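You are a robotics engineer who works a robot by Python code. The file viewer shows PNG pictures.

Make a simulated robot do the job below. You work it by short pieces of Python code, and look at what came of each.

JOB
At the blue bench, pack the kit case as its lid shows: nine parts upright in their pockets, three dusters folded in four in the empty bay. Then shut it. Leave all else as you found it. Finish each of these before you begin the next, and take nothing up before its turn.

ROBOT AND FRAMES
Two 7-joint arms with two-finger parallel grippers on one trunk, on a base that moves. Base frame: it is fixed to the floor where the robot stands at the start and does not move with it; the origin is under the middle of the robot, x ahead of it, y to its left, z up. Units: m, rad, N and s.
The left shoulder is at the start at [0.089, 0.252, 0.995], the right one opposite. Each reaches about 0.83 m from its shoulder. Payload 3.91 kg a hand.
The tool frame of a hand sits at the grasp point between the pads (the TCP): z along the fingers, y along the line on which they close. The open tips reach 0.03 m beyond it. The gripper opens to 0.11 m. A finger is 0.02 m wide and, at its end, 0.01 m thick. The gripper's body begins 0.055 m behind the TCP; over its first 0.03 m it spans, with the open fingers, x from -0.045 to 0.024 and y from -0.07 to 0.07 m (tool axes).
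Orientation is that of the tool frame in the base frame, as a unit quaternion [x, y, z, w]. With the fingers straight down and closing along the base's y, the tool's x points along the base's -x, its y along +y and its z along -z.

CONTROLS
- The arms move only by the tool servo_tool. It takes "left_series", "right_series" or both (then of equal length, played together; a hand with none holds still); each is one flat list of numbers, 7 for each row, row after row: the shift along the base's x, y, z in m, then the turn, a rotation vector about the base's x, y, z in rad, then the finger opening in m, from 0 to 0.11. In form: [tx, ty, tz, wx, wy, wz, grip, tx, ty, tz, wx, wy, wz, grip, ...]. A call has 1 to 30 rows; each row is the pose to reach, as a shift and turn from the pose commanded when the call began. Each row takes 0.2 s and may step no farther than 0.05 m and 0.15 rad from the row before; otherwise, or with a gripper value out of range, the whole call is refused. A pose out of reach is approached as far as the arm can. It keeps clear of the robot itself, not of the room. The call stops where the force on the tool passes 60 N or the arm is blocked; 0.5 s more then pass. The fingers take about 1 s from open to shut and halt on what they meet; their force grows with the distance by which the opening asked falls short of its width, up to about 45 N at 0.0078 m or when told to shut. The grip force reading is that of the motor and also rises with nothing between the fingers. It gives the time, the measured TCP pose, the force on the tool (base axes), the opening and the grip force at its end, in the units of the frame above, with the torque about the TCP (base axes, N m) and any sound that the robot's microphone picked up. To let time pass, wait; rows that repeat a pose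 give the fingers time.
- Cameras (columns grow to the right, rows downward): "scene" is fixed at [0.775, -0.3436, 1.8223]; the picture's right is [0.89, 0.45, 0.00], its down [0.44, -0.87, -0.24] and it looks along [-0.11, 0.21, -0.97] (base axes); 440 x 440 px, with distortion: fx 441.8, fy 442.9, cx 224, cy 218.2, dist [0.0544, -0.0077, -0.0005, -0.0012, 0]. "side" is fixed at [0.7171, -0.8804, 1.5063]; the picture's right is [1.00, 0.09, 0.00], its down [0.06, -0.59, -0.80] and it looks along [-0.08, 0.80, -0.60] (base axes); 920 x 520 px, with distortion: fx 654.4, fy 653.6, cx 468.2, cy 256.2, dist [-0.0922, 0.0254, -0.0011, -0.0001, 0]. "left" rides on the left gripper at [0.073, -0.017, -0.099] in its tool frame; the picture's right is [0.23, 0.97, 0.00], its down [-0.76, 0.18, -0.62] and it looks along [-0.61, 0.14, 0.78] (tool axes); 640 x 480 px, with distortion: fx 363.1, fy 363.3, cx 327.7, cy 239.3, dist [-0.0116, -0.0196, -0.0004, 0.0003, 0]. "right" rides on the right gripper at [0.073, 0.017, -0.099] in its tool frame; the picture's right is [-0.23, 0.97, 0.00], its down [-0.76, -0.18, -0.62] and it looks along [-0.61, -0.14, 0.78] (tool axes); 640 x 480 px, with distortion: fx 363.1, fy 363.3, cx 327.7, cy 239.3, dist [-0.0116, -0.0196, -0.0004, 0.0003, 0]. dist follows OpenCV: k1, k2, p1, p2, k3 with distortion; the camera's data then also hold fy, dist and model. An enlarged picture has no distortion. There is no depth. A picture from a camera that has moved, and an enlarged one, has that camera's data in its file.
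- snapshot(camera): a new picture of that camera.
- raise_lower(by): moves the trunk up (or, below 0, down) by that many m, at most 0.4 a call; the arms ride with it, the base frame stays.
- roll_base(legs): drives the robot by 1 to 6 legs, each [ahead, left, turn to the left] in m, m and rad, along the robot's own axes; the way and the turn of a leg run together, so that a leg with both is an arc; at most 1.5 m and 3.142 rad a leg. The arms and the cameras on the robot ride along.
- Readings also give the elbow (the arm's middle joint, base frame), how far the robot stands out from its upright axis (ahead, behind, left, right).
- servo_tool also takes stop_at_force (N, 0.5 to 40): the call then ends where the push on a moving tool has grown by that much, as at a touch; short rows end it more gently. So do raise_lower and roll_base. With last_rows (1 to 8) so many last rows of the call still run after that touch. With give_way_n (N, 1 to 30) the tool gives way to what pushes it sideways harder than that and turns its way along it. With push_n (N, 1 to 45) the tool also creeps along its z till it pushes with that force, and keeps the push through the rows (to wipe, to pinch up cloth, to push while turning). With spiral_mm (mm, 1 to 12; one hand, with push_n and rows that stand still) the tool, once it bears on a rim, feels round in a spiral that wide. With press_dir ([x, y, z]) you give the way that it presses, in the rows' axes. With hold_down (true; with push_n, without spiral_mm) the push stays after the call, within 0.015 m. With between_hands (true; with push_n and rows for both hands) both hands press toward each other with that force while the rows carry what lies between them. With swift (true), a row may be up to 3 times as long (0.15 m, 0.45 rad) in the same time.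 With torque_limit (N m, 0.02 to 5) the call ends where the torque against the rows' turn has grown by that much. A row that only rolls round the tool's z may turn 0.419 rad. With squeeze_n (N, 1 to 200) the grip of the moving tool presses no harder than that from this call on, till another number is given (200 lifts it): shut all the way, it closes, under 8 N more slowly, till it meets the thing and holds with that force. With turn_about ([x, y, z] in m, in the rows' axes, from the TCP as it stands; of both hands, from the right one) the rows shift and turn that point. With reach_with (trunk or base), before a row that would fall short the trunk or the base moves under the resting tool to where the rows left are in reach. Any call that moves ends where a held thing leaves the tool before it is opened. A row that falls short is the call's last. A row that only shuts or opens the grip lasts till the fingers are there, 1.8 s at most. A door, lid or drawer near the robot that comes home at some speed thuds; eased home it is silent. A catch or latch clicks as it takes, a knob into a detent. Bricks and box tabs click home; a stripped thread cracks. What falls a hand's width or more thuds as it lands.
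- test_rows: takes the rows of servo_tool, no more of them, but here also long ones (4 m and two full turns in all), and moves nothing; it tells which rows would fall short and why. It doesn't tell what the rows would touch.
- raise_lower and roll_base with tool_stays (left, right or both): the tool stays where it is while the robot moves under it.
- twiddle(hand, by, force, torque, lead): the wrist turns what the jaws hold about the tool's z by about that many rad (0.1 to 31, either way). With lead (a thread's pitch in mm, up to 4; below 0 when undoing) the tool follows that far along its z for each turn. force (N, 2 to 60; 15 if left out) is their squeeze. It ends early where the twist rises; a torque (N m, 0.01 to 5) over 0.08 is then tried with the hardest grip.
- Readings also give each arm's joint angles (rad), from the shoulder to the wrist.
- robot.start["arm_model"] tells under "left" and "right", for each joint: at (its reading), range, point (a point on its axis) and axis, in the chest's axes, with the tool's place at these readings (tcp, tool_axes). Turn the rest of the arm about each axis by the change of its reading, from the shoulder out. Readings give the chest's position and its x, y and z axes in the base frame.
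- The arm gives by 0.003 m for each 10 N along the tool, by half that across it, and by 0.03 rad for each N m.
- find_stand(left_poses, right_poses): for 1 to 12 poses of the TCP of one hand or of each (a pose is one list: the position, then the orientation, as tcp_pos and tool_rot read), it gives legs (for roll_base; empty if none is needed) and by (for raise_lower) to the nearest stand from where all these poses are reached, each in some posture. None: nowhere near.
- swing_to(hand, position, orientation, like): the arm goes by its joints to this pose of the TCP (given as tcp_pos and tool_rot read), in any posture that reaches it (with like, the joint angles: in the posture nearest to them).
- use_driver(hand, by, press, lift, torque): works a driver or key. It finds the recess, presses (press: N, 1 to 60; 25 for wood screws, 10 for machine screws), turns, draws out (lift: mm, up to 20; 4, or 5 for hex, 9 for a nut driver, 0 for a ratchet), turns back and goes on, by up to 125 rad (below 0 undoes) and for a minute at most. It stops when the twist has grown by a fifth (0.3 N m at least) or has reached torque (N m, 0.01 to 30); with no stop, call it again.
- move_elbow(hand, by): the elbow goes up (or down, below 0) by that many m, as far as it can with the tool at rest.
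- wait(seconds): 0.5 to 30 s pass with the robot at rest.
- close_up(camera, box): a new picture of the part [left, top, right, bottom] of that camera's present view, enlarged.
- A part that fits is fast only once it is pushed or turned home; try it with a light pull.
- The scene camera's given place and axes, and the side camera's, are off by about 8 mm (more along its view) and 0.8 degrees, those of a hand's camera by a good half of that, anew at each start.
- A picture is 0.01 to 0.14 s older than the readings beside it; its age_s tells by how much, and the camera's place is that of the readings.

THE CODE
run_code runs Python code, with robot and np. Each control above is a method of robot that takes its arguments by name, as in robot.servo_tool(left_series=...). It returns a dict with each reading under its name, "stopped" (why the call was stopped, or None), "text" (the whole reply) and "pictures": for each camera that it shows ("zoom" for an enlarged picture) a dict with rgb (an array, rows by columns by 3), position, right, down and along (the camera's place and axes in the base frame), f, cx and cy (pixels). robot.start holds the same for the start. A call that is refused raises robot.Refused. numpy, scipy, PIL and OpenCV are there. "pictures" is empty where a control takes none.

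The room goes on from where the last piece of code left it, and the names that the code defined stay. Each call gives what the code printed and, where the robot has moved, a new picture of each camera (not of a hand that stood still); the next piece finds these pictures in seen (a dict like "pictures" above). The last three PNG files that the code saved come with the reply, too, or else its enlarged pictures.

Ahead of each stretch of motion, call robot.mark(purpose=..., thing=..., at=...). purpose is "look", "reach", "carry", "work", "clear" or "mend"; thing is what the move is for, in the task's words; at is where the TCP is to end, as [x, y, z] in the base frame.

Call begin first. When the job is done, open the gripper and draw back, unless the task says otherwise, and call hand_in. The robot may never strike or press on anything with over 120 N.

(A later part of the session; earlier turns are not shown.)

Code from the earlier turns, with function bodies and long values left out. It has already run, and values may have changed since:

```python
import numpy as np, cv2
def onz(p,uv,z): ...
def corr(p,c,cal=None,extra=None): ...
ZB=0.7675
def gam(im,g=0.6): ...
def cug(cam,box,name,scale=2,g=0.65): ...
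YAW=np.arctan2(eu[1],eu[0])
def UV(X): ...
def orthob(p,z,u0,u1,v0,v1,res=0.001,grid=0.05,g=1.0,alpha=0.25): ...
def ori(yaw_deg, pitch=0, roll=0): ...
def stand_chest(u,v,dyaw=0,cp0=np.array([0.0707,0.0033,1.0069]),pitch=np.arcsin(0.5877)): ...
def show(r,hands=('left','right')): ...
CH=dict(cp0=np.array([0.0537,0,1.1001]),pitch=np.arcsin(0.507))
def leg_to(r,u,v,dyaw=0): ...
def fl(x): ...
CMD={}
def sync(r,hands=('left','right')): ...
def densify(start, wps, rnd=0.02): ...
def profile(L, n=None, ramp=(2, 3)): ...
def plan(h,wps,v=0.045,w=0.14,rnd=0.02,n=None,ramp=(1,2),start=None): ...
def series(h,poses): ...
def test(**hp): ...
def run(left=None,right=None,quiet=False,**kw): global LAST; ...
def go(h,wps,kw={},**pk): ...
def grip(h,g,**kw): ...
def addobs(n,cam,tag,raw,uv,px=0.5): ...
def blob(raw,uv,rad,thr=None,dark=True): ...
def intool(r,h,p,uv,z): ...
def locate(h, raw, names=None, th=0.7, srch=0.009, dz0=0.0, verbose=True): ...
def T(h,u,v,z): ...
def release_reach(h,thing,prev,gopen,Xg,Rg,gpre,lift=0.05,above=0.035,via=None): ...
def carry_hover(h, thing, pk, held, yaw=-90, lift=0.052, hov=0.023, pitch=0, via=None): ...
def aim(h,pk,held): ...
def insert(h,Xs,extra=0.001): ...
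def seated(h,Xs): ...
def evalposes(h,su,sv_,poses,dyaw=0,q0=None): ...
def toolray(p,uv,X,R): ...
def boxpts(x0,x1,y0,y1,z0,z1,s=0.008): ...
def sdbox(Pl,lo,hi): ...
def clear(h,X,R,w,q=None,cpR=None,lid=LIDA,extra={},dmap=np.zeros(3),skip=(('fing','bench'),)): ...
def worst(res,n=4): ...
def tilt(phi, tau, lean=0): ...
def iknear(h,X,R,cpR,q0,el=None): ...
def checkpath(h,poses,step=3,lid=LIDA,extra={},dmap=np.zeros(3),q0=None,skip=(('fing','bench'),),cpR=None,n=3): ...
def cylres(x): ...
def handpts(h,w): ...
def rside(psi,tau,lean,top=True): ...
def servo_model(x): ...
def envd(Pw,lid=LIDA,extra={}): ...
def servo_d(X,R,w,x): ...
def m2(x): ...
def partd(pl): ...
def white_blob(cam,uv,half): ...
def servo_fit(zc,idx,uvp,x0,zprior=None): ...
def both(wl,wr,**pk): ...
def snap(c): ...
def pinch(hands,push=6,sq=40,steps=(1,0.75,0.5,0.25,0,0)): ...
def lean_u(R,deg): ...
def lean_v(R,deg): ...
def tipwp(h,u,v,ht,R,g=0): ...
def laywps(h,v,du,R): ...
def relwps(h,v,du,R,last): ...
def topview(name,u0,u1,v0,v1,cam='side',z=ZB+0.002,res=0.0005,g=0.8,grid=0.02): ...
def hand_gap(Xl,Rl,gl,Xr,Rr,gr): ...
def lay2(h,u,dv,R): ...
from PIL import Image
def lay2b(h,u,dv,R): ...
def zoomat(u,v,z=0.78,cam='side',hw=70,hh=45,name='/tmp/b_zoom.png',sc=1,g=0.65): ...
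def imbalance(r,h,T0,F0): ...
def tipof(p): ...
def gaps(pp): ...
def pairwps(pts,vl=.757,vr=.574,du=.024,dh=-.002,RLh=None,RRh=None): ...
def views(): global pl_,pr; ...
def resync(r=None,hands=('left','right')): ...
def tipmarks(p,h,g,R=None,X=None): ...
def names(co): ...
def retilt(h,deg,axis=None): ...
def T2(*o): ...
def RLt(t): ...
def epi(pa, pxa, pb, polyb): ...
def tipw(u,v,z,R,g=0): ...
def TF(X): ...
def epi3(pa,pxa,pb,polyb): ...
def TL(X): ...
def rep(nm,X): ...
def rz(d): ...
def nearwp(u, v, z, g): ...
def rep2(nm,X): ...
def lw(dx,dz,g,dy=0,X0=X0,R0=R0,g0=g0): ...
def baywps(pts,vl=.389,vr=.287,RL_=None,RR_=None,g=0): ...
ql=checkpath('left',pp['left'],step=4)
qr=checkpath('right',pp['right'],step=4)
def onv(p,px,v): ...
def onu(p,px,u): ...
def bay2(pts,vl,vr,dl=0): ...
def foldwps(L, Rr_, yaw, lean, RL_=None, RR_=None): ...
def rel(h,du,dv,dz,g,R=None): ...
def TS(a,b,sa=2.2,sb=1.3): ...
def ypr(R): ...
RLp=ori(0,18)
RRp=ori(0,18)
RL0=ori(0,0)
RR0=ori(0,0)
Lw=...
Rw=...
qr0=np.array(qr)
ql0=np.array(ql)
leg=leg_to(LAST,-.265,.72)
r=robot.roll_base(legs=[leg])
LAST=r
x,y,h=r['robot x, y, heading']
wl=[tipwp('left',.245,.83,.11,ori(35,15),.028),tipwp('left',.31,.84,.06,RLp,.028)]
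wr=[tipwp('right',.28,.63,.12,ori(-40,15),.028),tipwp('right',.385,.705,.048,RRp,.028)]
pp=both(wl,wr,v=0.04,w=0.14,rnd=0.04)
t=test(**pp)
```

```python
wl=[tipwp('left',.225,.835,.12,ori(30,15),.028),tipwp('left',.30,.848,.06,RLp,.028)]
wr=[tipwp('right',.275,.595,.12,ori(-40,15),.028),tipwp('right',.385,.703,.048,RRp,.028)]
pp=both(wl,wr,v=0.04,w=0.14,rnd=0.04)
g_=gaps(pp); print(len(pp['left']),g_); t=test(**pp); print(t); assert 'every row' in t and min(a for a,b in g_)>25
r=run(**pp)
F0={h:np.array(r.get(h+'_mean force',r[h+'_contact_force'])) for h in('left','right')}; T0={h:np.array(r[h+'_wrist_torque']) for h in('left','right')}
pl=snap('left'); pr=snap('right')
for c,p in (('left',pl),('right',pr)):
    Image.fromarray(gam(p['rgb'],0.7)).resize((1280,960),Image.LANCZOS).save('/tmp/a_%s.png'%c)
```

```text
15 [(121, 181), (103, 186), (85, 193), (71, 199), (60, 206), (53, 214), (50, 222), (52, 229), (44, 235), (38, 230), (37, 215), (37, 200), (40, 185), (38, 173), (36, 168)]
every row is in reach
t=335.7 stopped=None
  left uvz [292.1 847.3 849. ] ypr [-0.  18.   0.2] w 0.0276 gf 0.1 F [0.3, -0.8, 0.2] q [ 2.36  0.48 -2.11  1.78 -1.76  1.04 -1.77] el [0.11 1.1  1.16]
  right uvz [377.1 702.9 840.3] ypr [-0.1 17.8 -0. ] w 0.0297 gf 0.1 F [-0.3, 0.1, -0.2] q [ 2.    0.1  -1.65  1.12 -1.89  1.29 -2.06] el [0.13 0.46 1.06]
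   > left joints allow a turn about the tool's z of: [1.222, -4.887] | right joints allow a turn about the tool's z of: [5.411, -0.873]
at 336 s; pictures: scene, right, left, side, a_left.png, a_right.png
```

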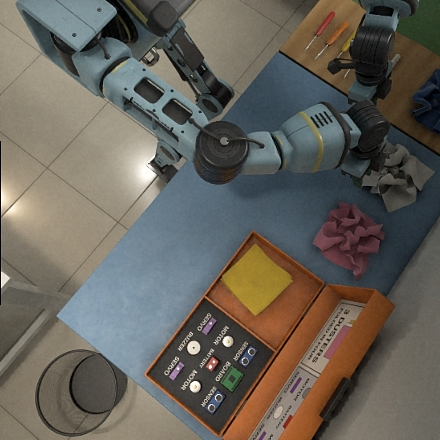

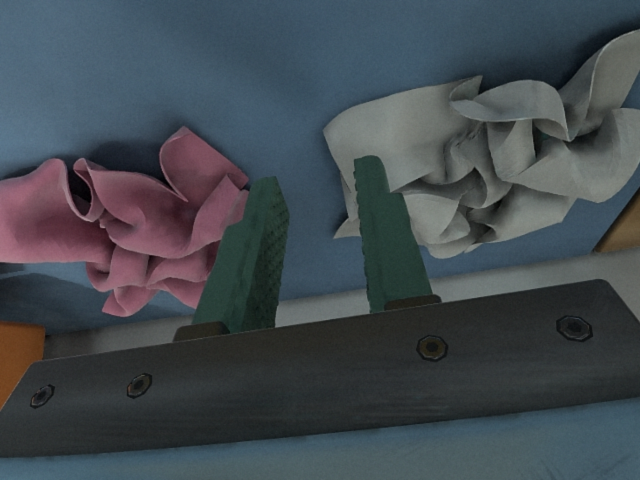

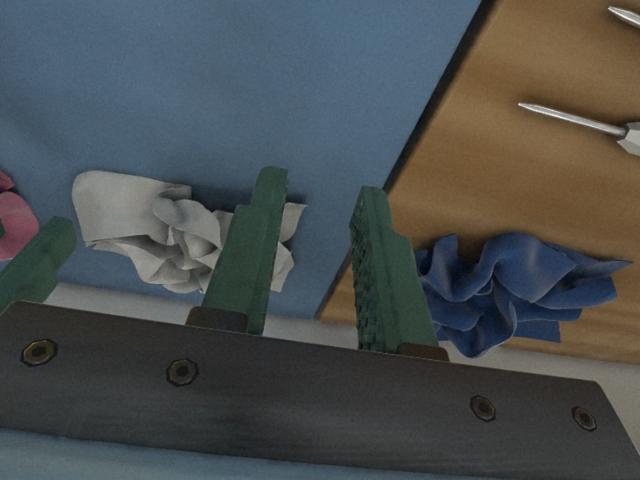

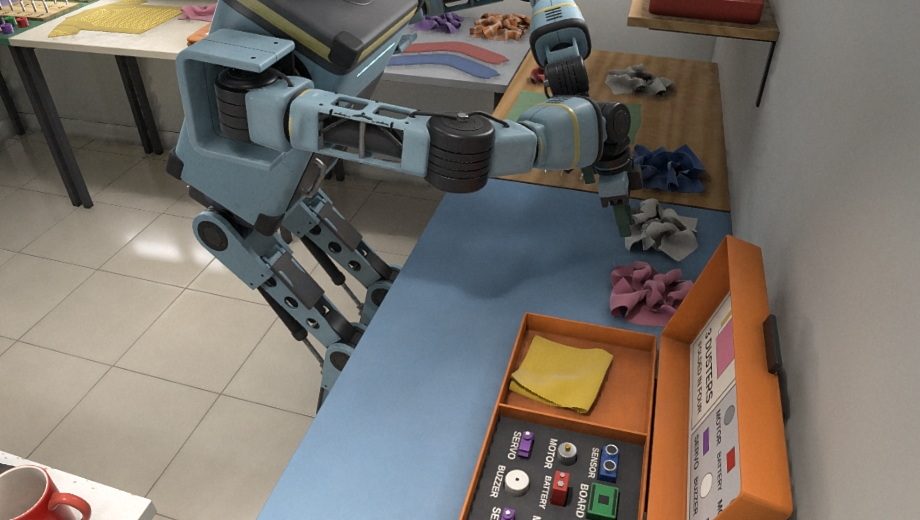

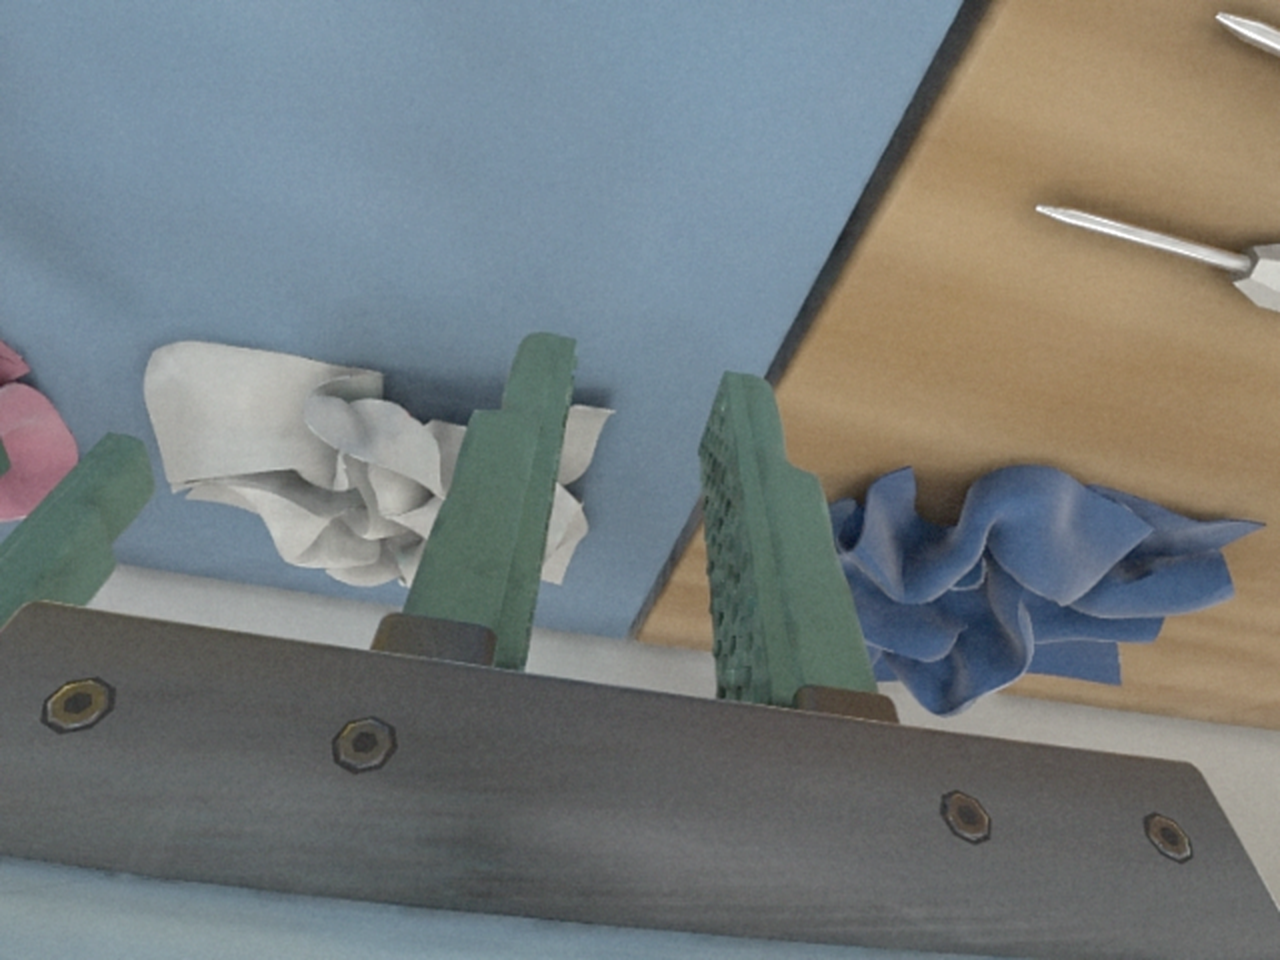

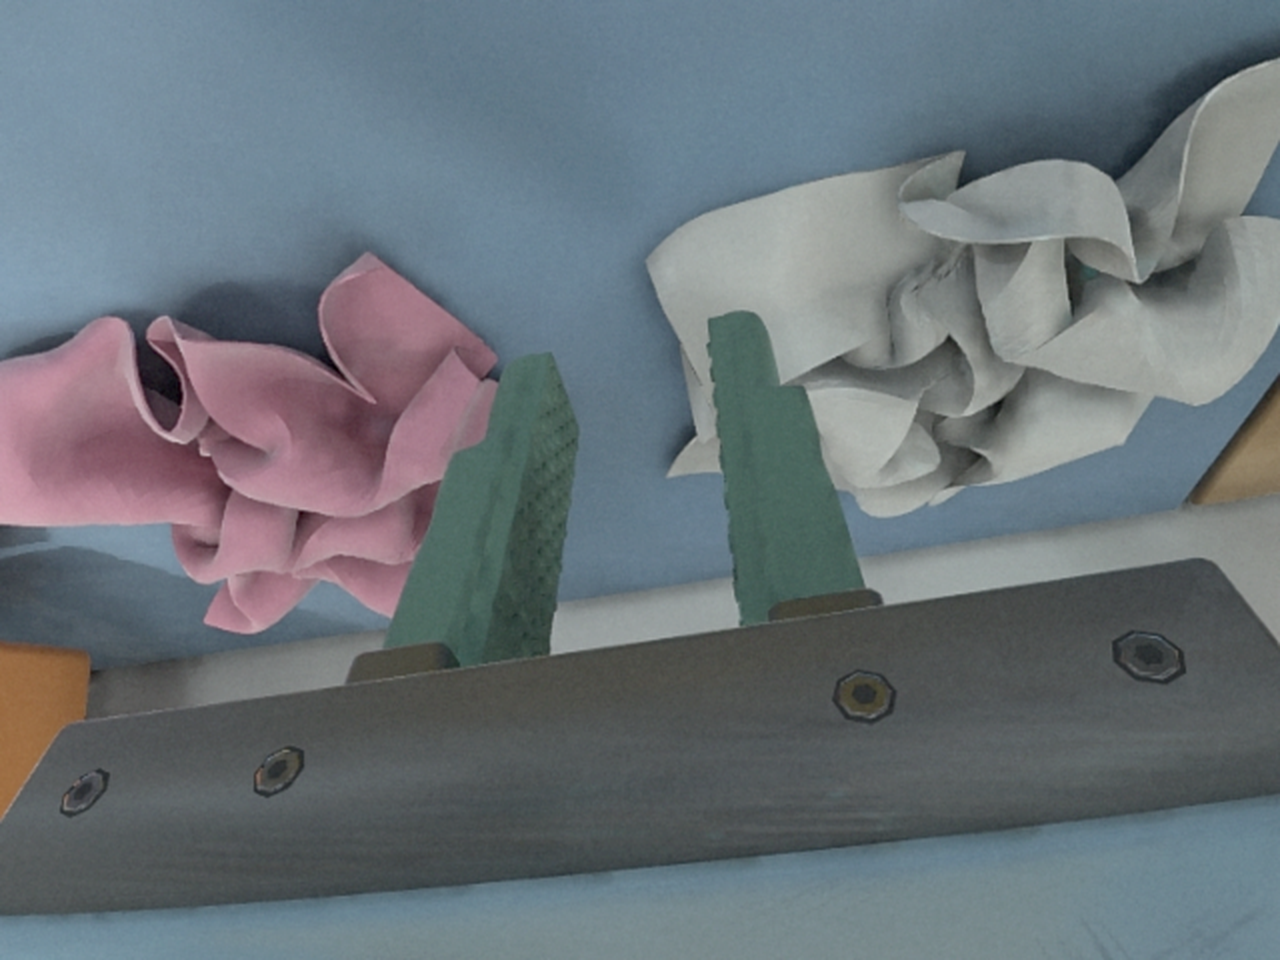

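```python
def OZ(p,px,z,s=2): return np.round(UV(onz(p,(px[0]/s,px[1]/s),z))*1000)
print('R near fold (382,753,777)',OZ(pr,(963,151),.777), 'B tip',OZ(pr,(647,262),.768),OZ(pr,(647,262),.778),'near edge',OZ(pr,(690,220),.772),OZ(pr,(780,190),.770))
print('S bend (403,803,796)',OZ(pr,(1138,282),.796))
print('L A tip (368,844,778)',OZ(pl,(614,411),.775),'near fold',OZ(pl,(382,374),.774))
print(T2((pr,(963/2,151/2)),(pl,(382/2,374/2))), T2((pr,(901/2,207/2)),(pl,(305/2,410/2))))
Image.fromarray(orthob(pr,ZB+.004,.35,.46,.66,.80,0.00015,0.01,0.7)).save('/tmp/tr.png')
```

```text
R near fold (382,753,777) [379. 774. 777.] B tip [396. 703. 768.] [388. 705. 778.] near edge [384. 716. 772.] [383. 737. 770.]
S bend (403,803,796) [407. 809. 796.]
L A tip (368,844,778) [367. 849. 775.] near fold [372. 777. 774.]
(array([382., 776., 769.]), [0.0023, 0.0023]) (array([379., 758., 788.]), [0.0009, 0.0009])
at 336 s; pictures: tr.png
```

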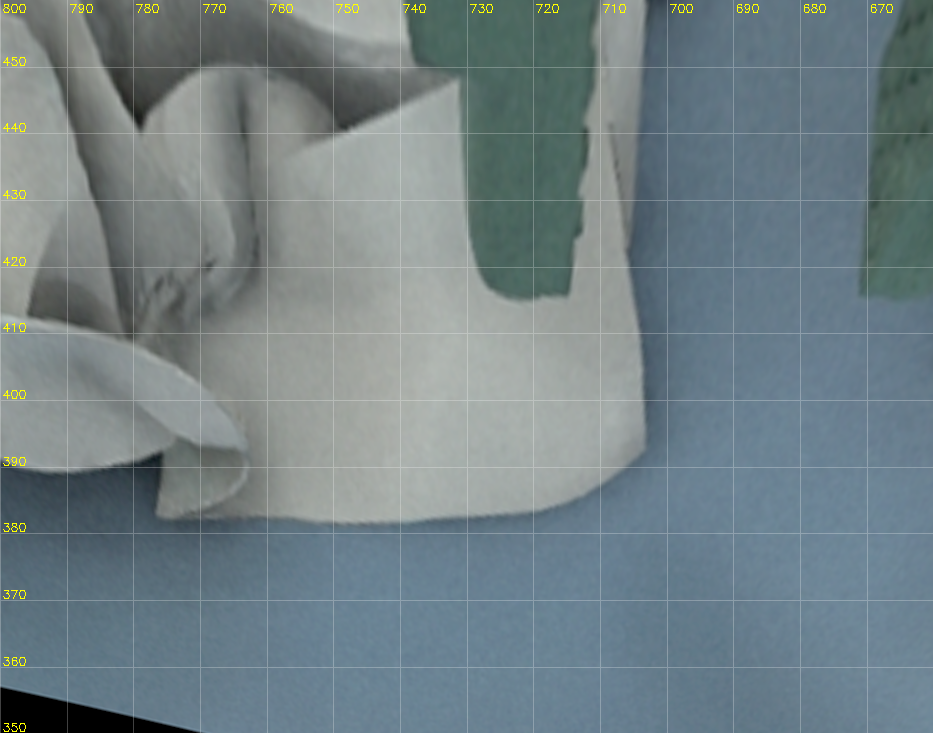

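```python
RRp1=lean_v(ori(0,16),0.5)
wr=[tipwp('right',.396,.7135,.025,RRp1,.030),tipwp('right',.399,.7135,.004,RRp1,.030)]
robot.mark(purpose='reach',thing='grey duster corner',at=fl(wr[-1][0]))
r=go('right',wr,v=0.014)
F0['right']=np.array(r['right_contact_force']); T0['right']=np.array(r['right_wrist_torque'])
r=run(right=[CMD['right']]*3,push_n=8)
print(imbalance(r,'right',T0['right'],F0['right']), np.round(UV(tipof(CMD['right']))*1000,1))
zr=corr(cug('right',[220,90,440,290],'/tmp/b_r.png',1.5,0.7),'right')
```

```text
t=336.9 stopped=None
  right uvz [392.3 712.8 796.5] ypr [-0.3 16.3  0.6] w 0.0297 gf 0.0 F [0.0, 0.4, -0.3] q [ 1.93  0.   -1.66  0.91 -1.88  1.22 -2.17] el [0.13 0.49 1.04]
   > right joints allow a turn about the tool's z of: [5.411, -0.698]
t=337.8 stopped=None
  right uvz [393.9 713.3 794.8] ypr [-0.2 16.1  0.7] w 0.0297 gf 0.1 F [-2.3, 0.3, 9.0] q [ 1.92 -0.01 -1.66  0.88 -1.88  1.22 -2.19] el [0.13 0.49 1.03]
   > right joints allow a turn about the tool's z of: [5.411, -0.698]
{'Fz': np.float64(4.8), 'y_mm': np.float64(42.3), 'x_mm': np.float64(17.4), 'ydir_v': 1.0} [401.2 713.6 769.5]
at 338 s; pictures: scene, right, side, b_r.png
```

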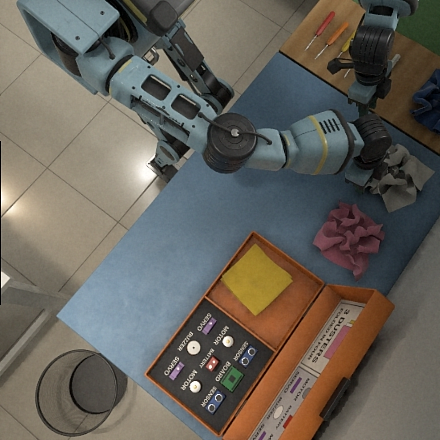

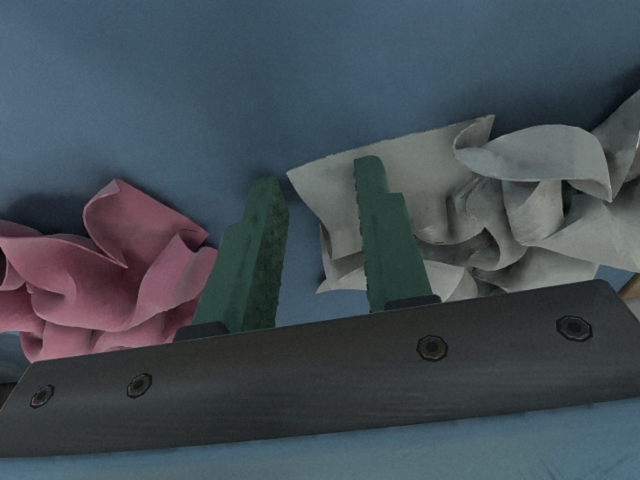

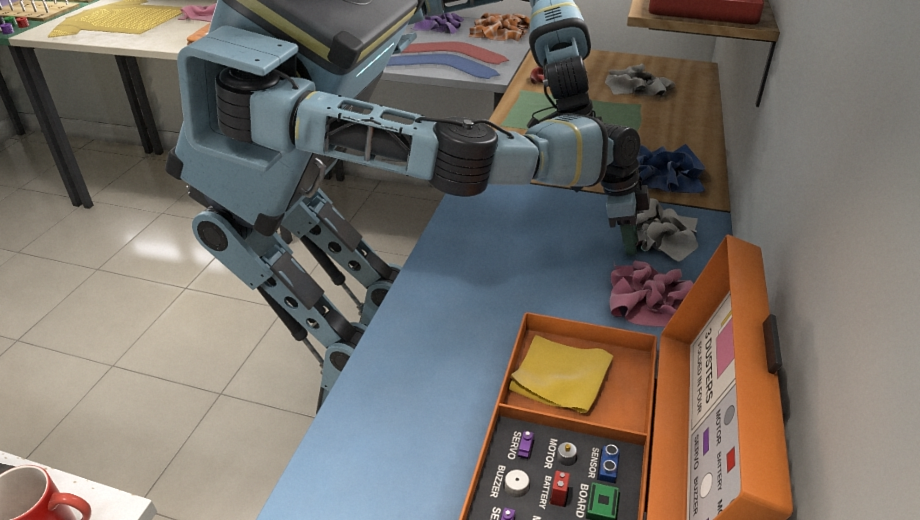

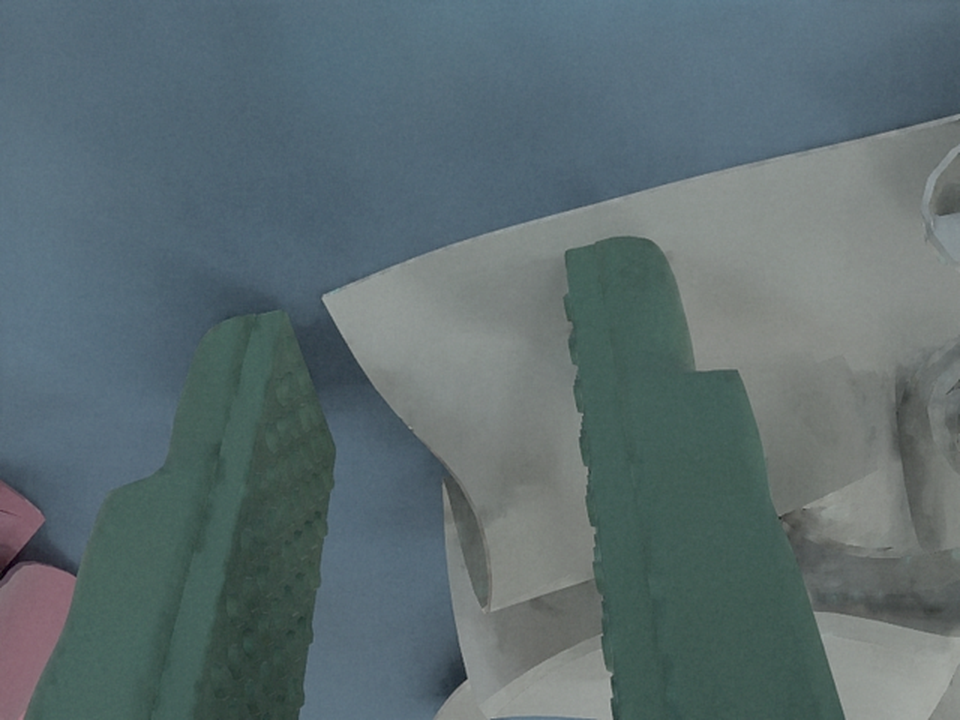

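```python
r=pinch(['right'],push=7,steps=(0.66,0.33,0))
zr=corr(cug('right',[220,90,440,290],'/tmp/b_r.png',1.5,0.7),'right')
```

```text
t=339.4 stopped=None
  right uvz [394.2 713.1 794.8] ypr [-0.2 16.   0.7] w 0.0018 gf 45.4 F [-1.4, -0.1, 7.4] q [ 1.92 -0.01 -1.66  0.88 -1.88  1.22 -2.19] el [0.13 0.49 1.03]
   > right joints allow a turn about the tool's z of: [5.411, -0.698]
at 339 s; pictures: scene, right, side, b_r.png
```

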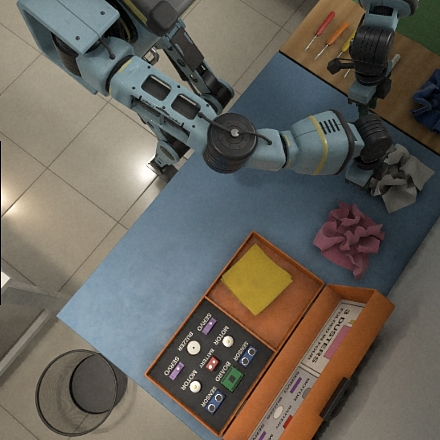

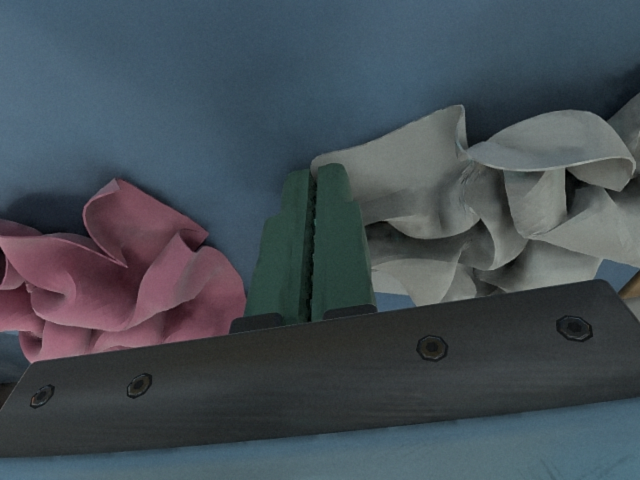

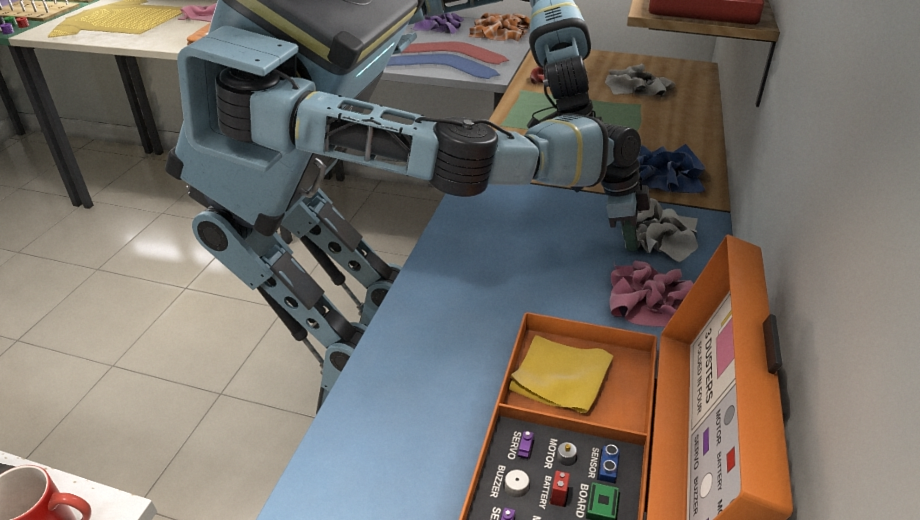

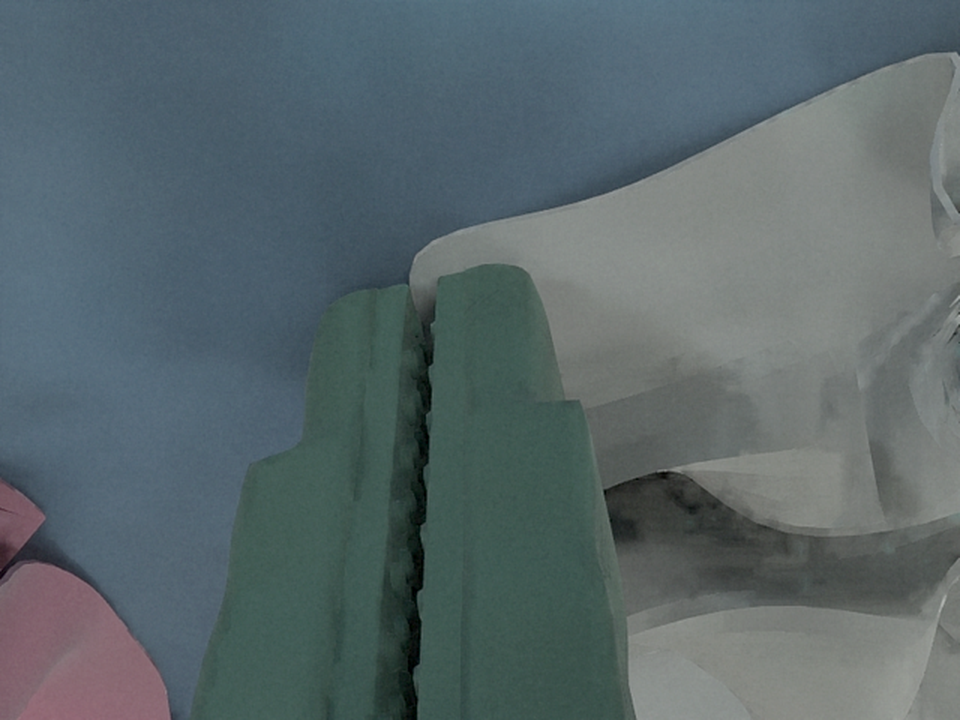

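```python
RLp1=lean_v(ori(0,16),-0.8)
wr=[tipwp('right',.398,.708,.016,RRp1),tipwp('right',.392,.684,.025,RRp1)]
wl=[tipwp('left',.35,.846,.043,RLp1,.028),tipwp('left',.374,.84,.028,RLp1,.028)]
pp=both(wl,wr,v=0.018)
g_=gaps(pp); print(len(pp['left']),g_); t=test(**pp); assert 'every row' in t and min(a for a,b in g_)>18
checkpath('left',pp['left'],step=2)
robot.mark(purpose='reach',thing='grey duster corner',at=fl(wl[-1][0]))
r=run(**pp); resync(hands=('right',))
pl=snap('left')
zl=corr(cug('left',[170,60,430,290],'/tmp/a_l.png',1.5,0.7),'left')
Image.fromarray(orthob(pl,.775,.33,.44,.76,.89,0.00015,0.01,0.7)).save('/tmp/tl.png')
```

```text
6 [(39, 169), (30, 161), (32, 157), (35, 155), (38, 156), (40, 157)]
0 [303. 848. 846.] e0.000 m0.46 el [0.11 1.09 1.15] [('fore-shelf', 64), ('wrist-shelf', 73), ('elbow-shelf', 102)]
2 [334. 846. 835.] e0.000 m0.48 el [0.12 1.08 1.14] [('fore-shelf', 46), ('wrist-shelf', 62), ('elbow-shelf', 84)]
4 [361. 842. 821.] e0.000 m0.49 el [0.13 1.06 1.12] [('fore-shelf', 42), ('wrist-shelf', 68), ('elbow-shelf', 73)]
5 [367. 840. 817.] e0.000 m0.50 el [0.13 1.06 1.12] [('fore-shelf', 43), ('elbow-shelf', 71), ('wrist-shelf', 71)]
t=341.0 stopped=None
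  left uvz [366.7 839.3 817.5] ypr [ 0.2 16.  -0.8] w 0.0276 gf 0.1 F [0.1, -0.9, 0.2] q [ 2.22  0.35 -2.08  1.38 -1.61  0.99 -2.05] el [0.13 1.06 1.12]
  right uvz [384.6 683.7 813.8] ypr [-0.  16.   0.6] w 0.0018 gf 45.3 F [-0.1, 0.3, -0.2] q [ 1.96  0.12 -1.66  1.07 -1.88  1.25 -2.13] el [0.13 0.45 1.05]
   > left joints allow a turn about the tool's z of: [0.873, -5.061] | right joints allow a turn about the tool's z of: [5.411, -0.873]
at 341 s; pictures: scene, right, left, side, a_l.png, tl.png
```

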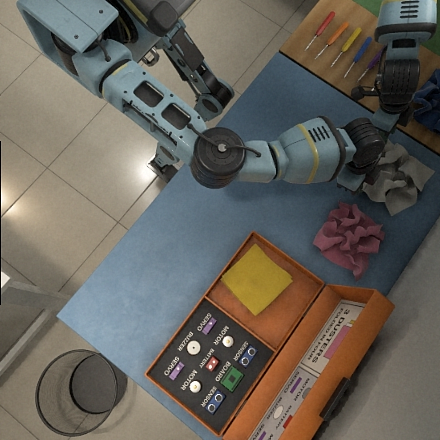

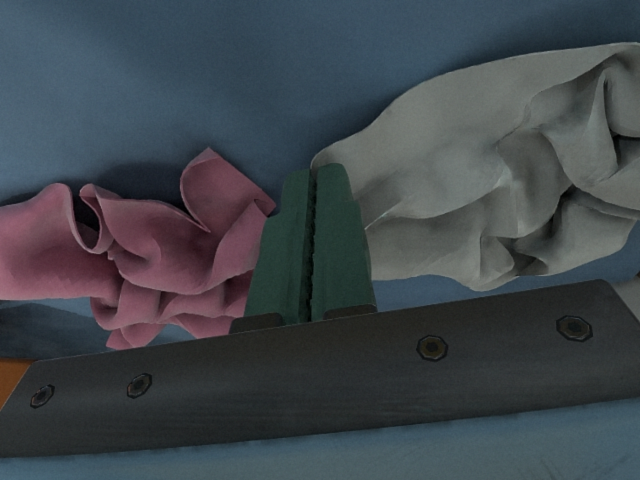

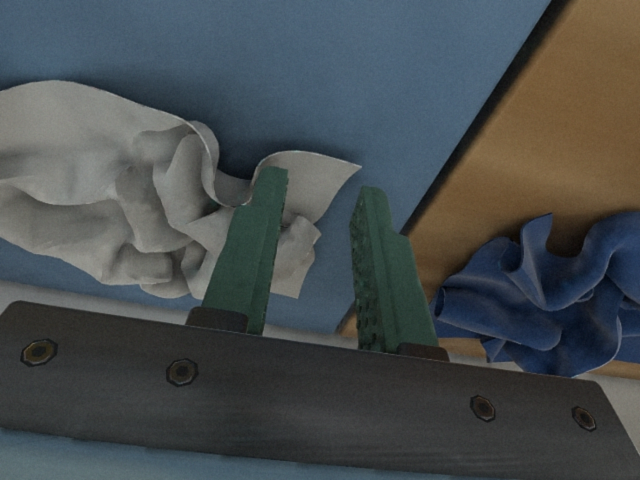

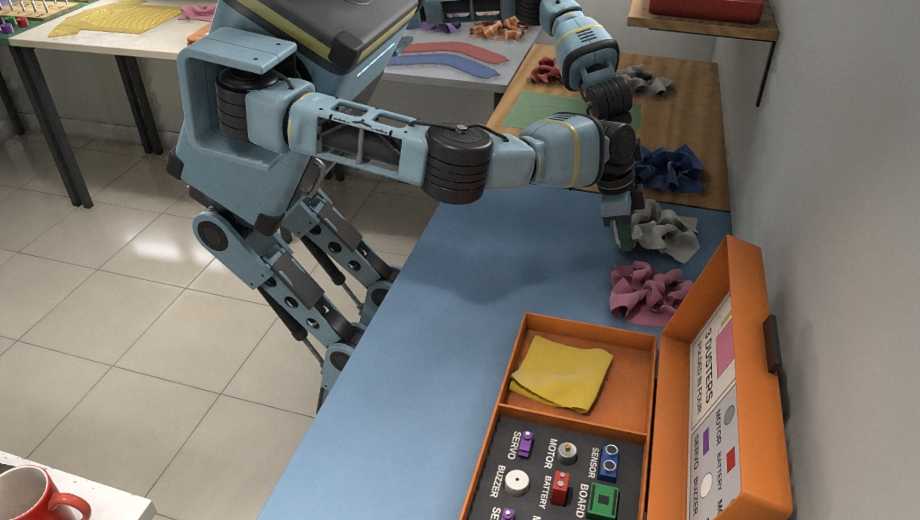

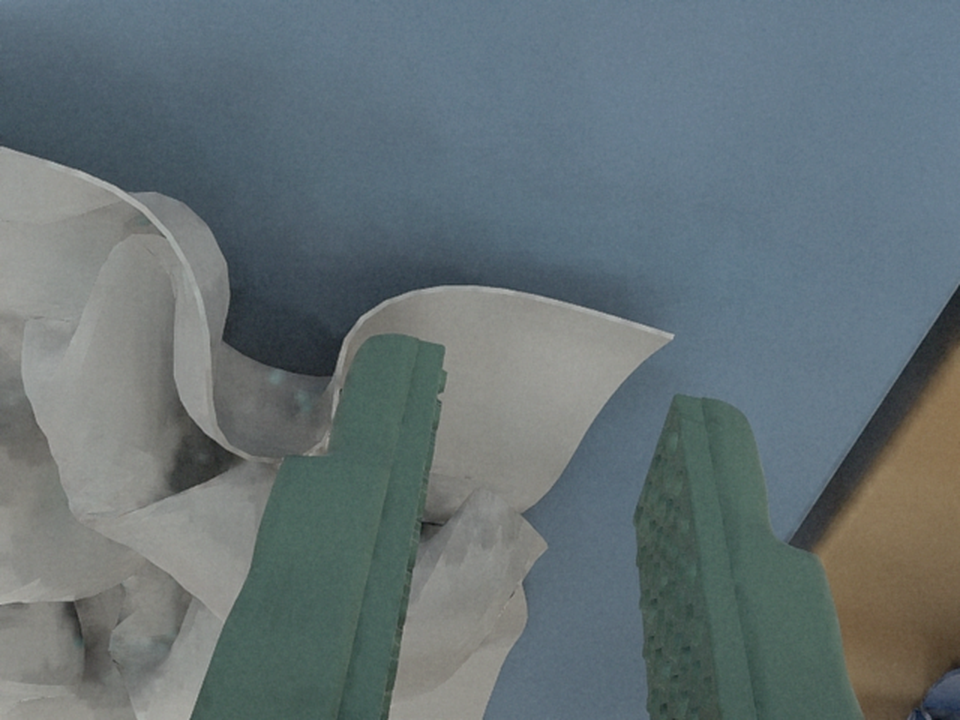

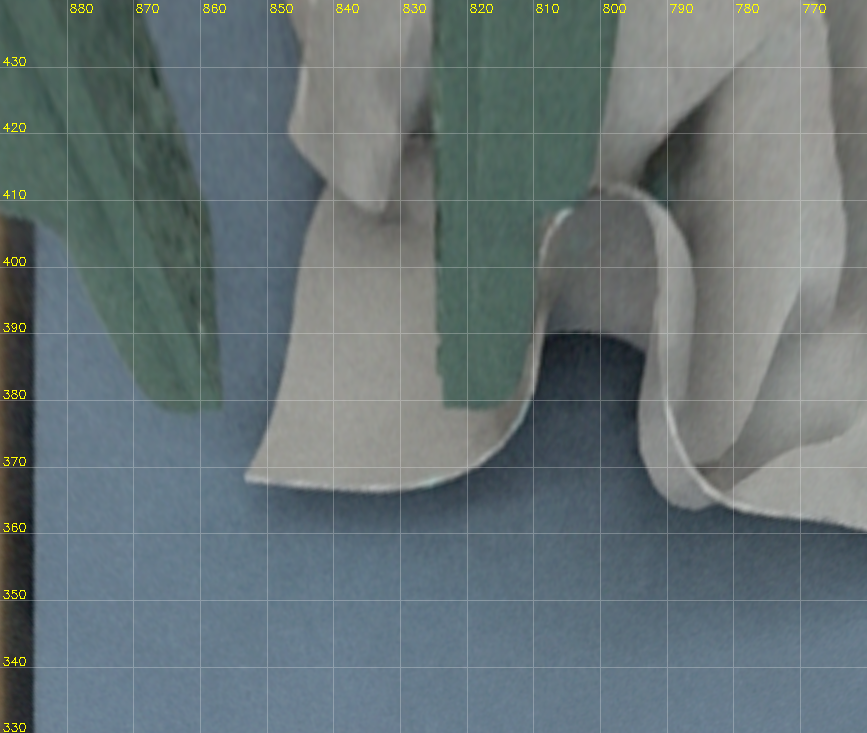

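```python
wl=[tipwp('left',.381,.8408,.014,RLp1,.028),tipwp('left',.382,.8408,.004,RLp1,.028)]
r=go('left',wl,v=0.012)
F0['left']=np.array(r['left_contact_force']); T0['left']=np.array(r['left_wrist_torque'])
r=run(left=[CMD['left']]*3,push_n=8)
ib=imbalance(r,'left',T0['left'],F0['left']); print(ib, np.round(UV(tipof(CMD['left']))*1000,1))
zl=corr(cug('left',[220,90,440,290],'/tmp/a_l.png',1.5,0.7),'left')
if ib['y_mm']<5 and ib['Fz']>2:
    r=pinch(['left'],push=7,steps=(0.66,0.33,0))
    zl=corr(cug('left',[220,90,440,290],'/tmp/b_l.png',1.5,0.7),'left')
```

```text
t=342.2 stopped=None
  left uvz [375.  840.5 793.4] ypr [ 0.2 16.1 -0.8] w 0.0276 gf 0.0 F [0.3, -0.6, 0.1] q [ 2.17  0.33 -2.08  1.31 -1.63  0.96 -2.08] el [0.13 1.05 1.1 ]
   > left joints allow a turn about the tool's z of: [0.873, -5.061]
t=342.9 stopped=None
  left uvz [376.2 839.9 791.1] ypr [ 0.3 16.2 -0.8] w 0.0276 gf 0.4 F [-1.0, 0.1, 7.6] q [ 2.16  0.32 -2.08  1.3  -1.63  0.96 -2.09] el [0.13 1.05 1.1 ]
   > left joints allow a turn about the tool's z of: [0.873, -5.061]
{'Fz': np.float64(3.8), 'y_mm': np.float64(39.5), 'x_mm': np.float64(14.7), 'ydir_v': 1.0} [383.6 839.6 765.9]
at 343 s; pictures: scene, left, side, a_l.png
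```

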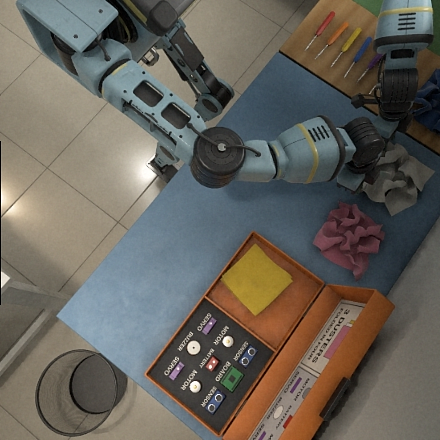

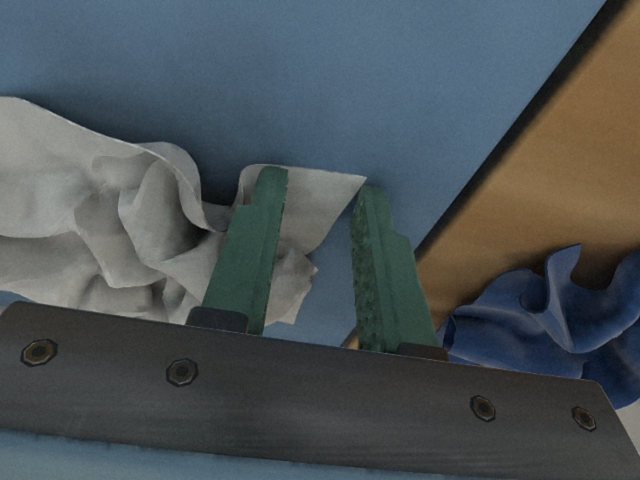

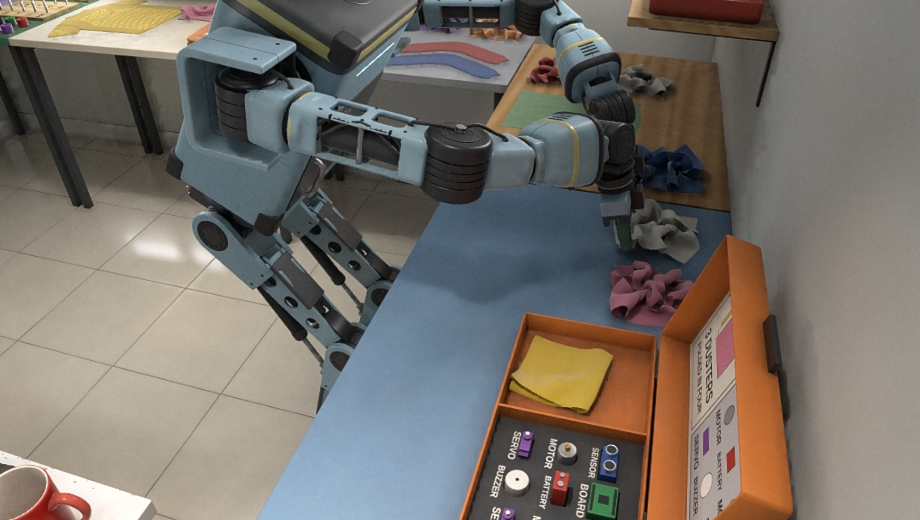

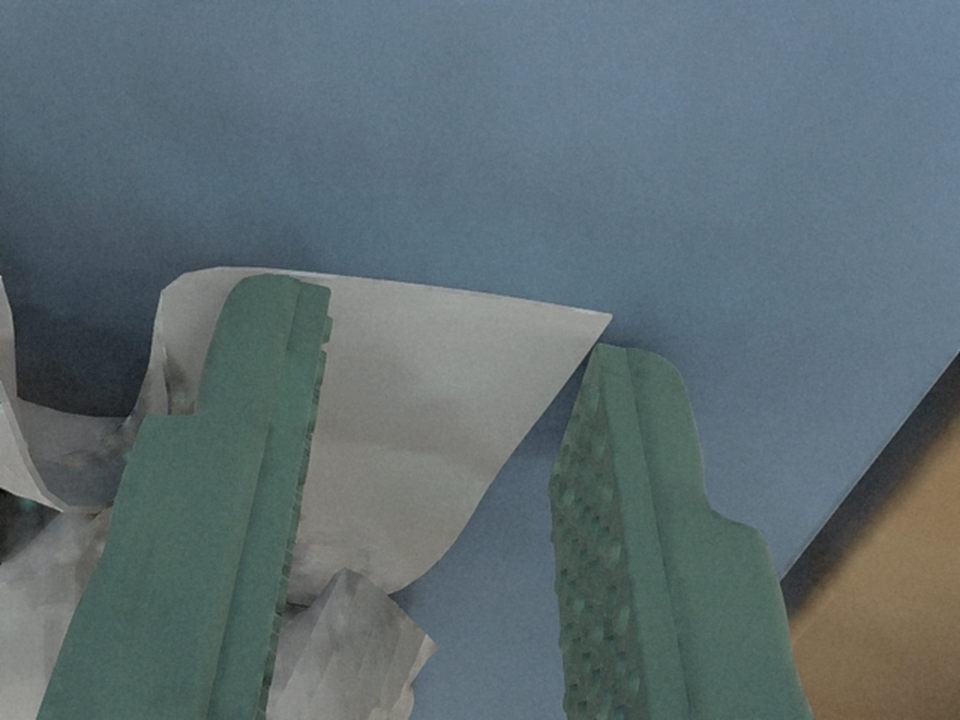

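```python
p=retilt('left',-2.0)
r=run(left=[p,p,p],push_n=8)
ib=imbalance(r,'left',T0['left'],F0['left']); print(ib, np.round(UV(tipof(CMD['left']))*1000,1))
if ib['y_mm']<20 and ib['Fz']>2:
    r=pinch(['left'],push=7,steps=(0.66,0.33,0))
zl=corr(cug('left',[220,90,440,290],'/tmp/b_l.png',1.5,0.7),'left')
```

```text
t=344.1 stopped=None
  left uvz [376.6 839.1 791.6] ypr [ 0.4 16.2  1.1] w 0.0276 gf 0.1 F [-0.8, 0.7, 8.9] q [ 2.17  0.3  -2.09  1.29 -1.64  0.98 -2.07] el [0.13 1.04 1.1 ]
   > left joints allow a turn about the tool's z of: [0.873, -5.061]
{'Fz': np.float64(8.0), 'y_mm': np.float64(-9.3), 'x_mm': np.float64(14.3), 'ydir_v': 1.0} [383.9 839.7 766.3]
t=350.0 stopped=None
  left uvz [377.  838.7 791.4] ypr [ 0.2 16.2  1.1] w 0.0000 gf 8.6 F [0.7, -1.6, 7.0] q [ 2.17  0.3  -2.09  1.28 -1.64  0.98 -2.07] el [0.13 1.04 1.1 ]
   > left joints allow a turn about the tool's z of: [0.873, -5.061]
at 350 s; pictures: scene, left, side, b_l.png
```

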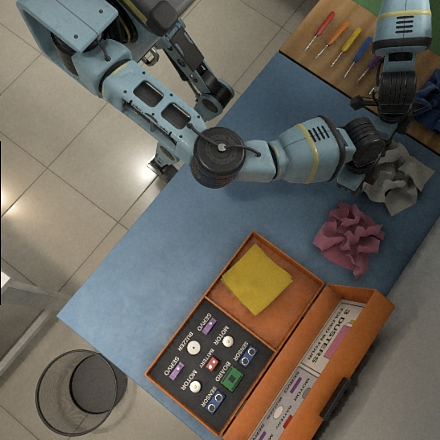

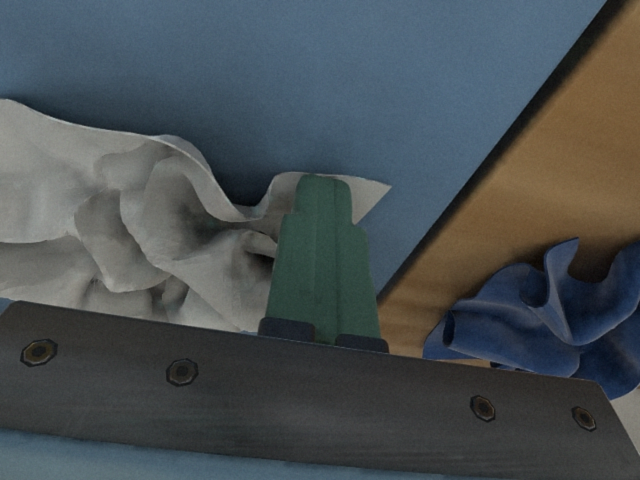

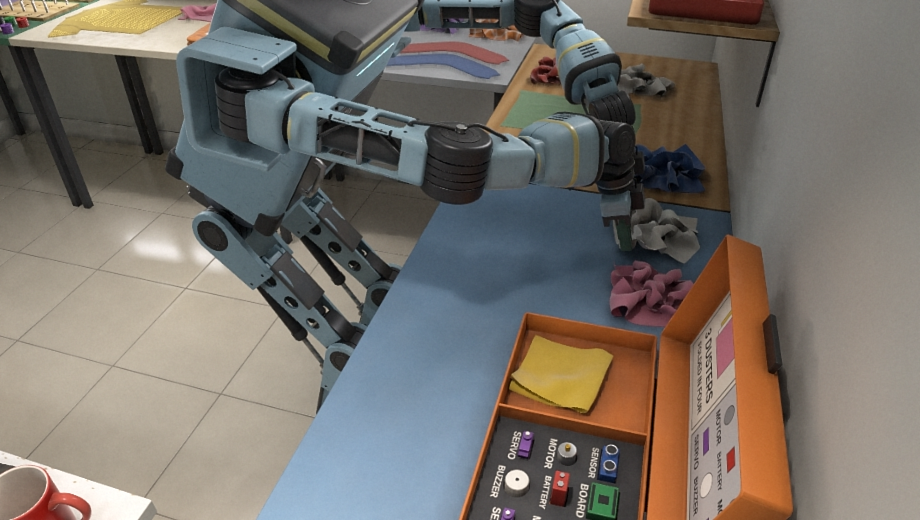

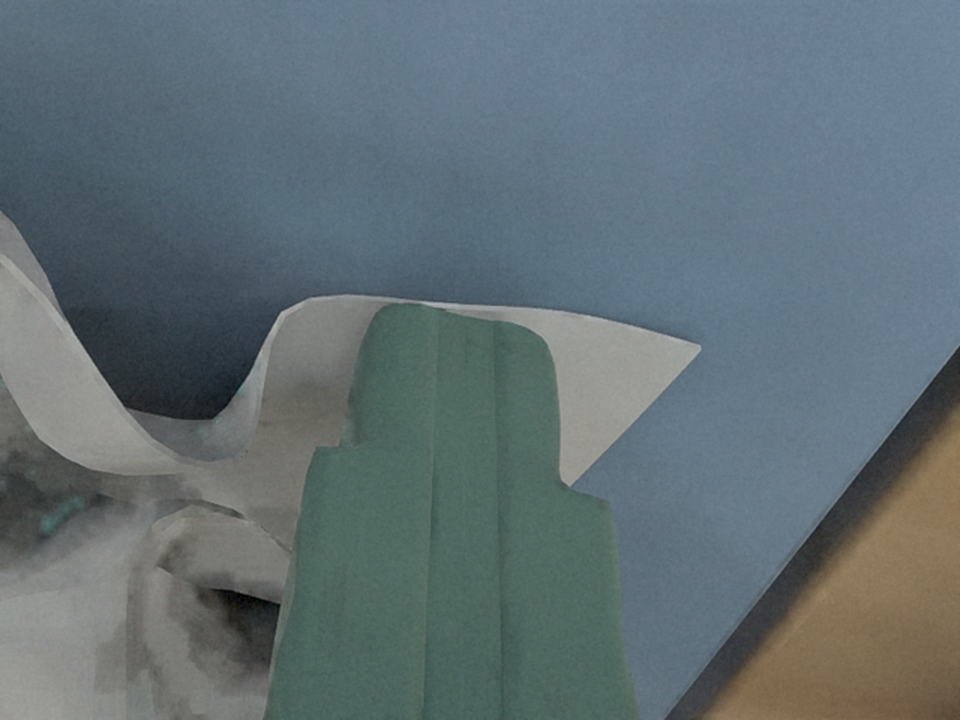

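```python
RLp2=lean_v(ori(0,16),0.3)
a=tipwp('left',.382,.840,.012,RLp2,0.0); b=tipwp('left',.382,.840,.016,RLp2,0.028)
robot.mark(purpose='mend',thing='grey duster corner',at=fl(b[0]))
r=run(left=[list(a),list(b),list(b)]); resync(hands=('left',))
pl=snap('left')
zl=corr(cug('left',[170,60,430,290],'/tmp/a_l.png',1.5,0.7),'left')
Image.fromarray(orthob(pl,.768,.33,.44,.76,.89,0.00015,0.01,0.7)).save('/tmp/tl.png')
```

```text
t=350.8 stopped=None
  left uvz [374.3 841.1 800.7] ypr [-0.  16.1  0.4] w 0.0280 gf 0.0 F [0.8, -1.2, -0.2] q [ 2.18  0.33 -2.08  1.32 -1.63  0.99 -2.07] el [0.13 1.05 1.11]
   > left joints allow a turn about the tool's z of: [0.873, -5.061]
at 351 s; pictures: scene, left, side, a_l.png, tl.png
```

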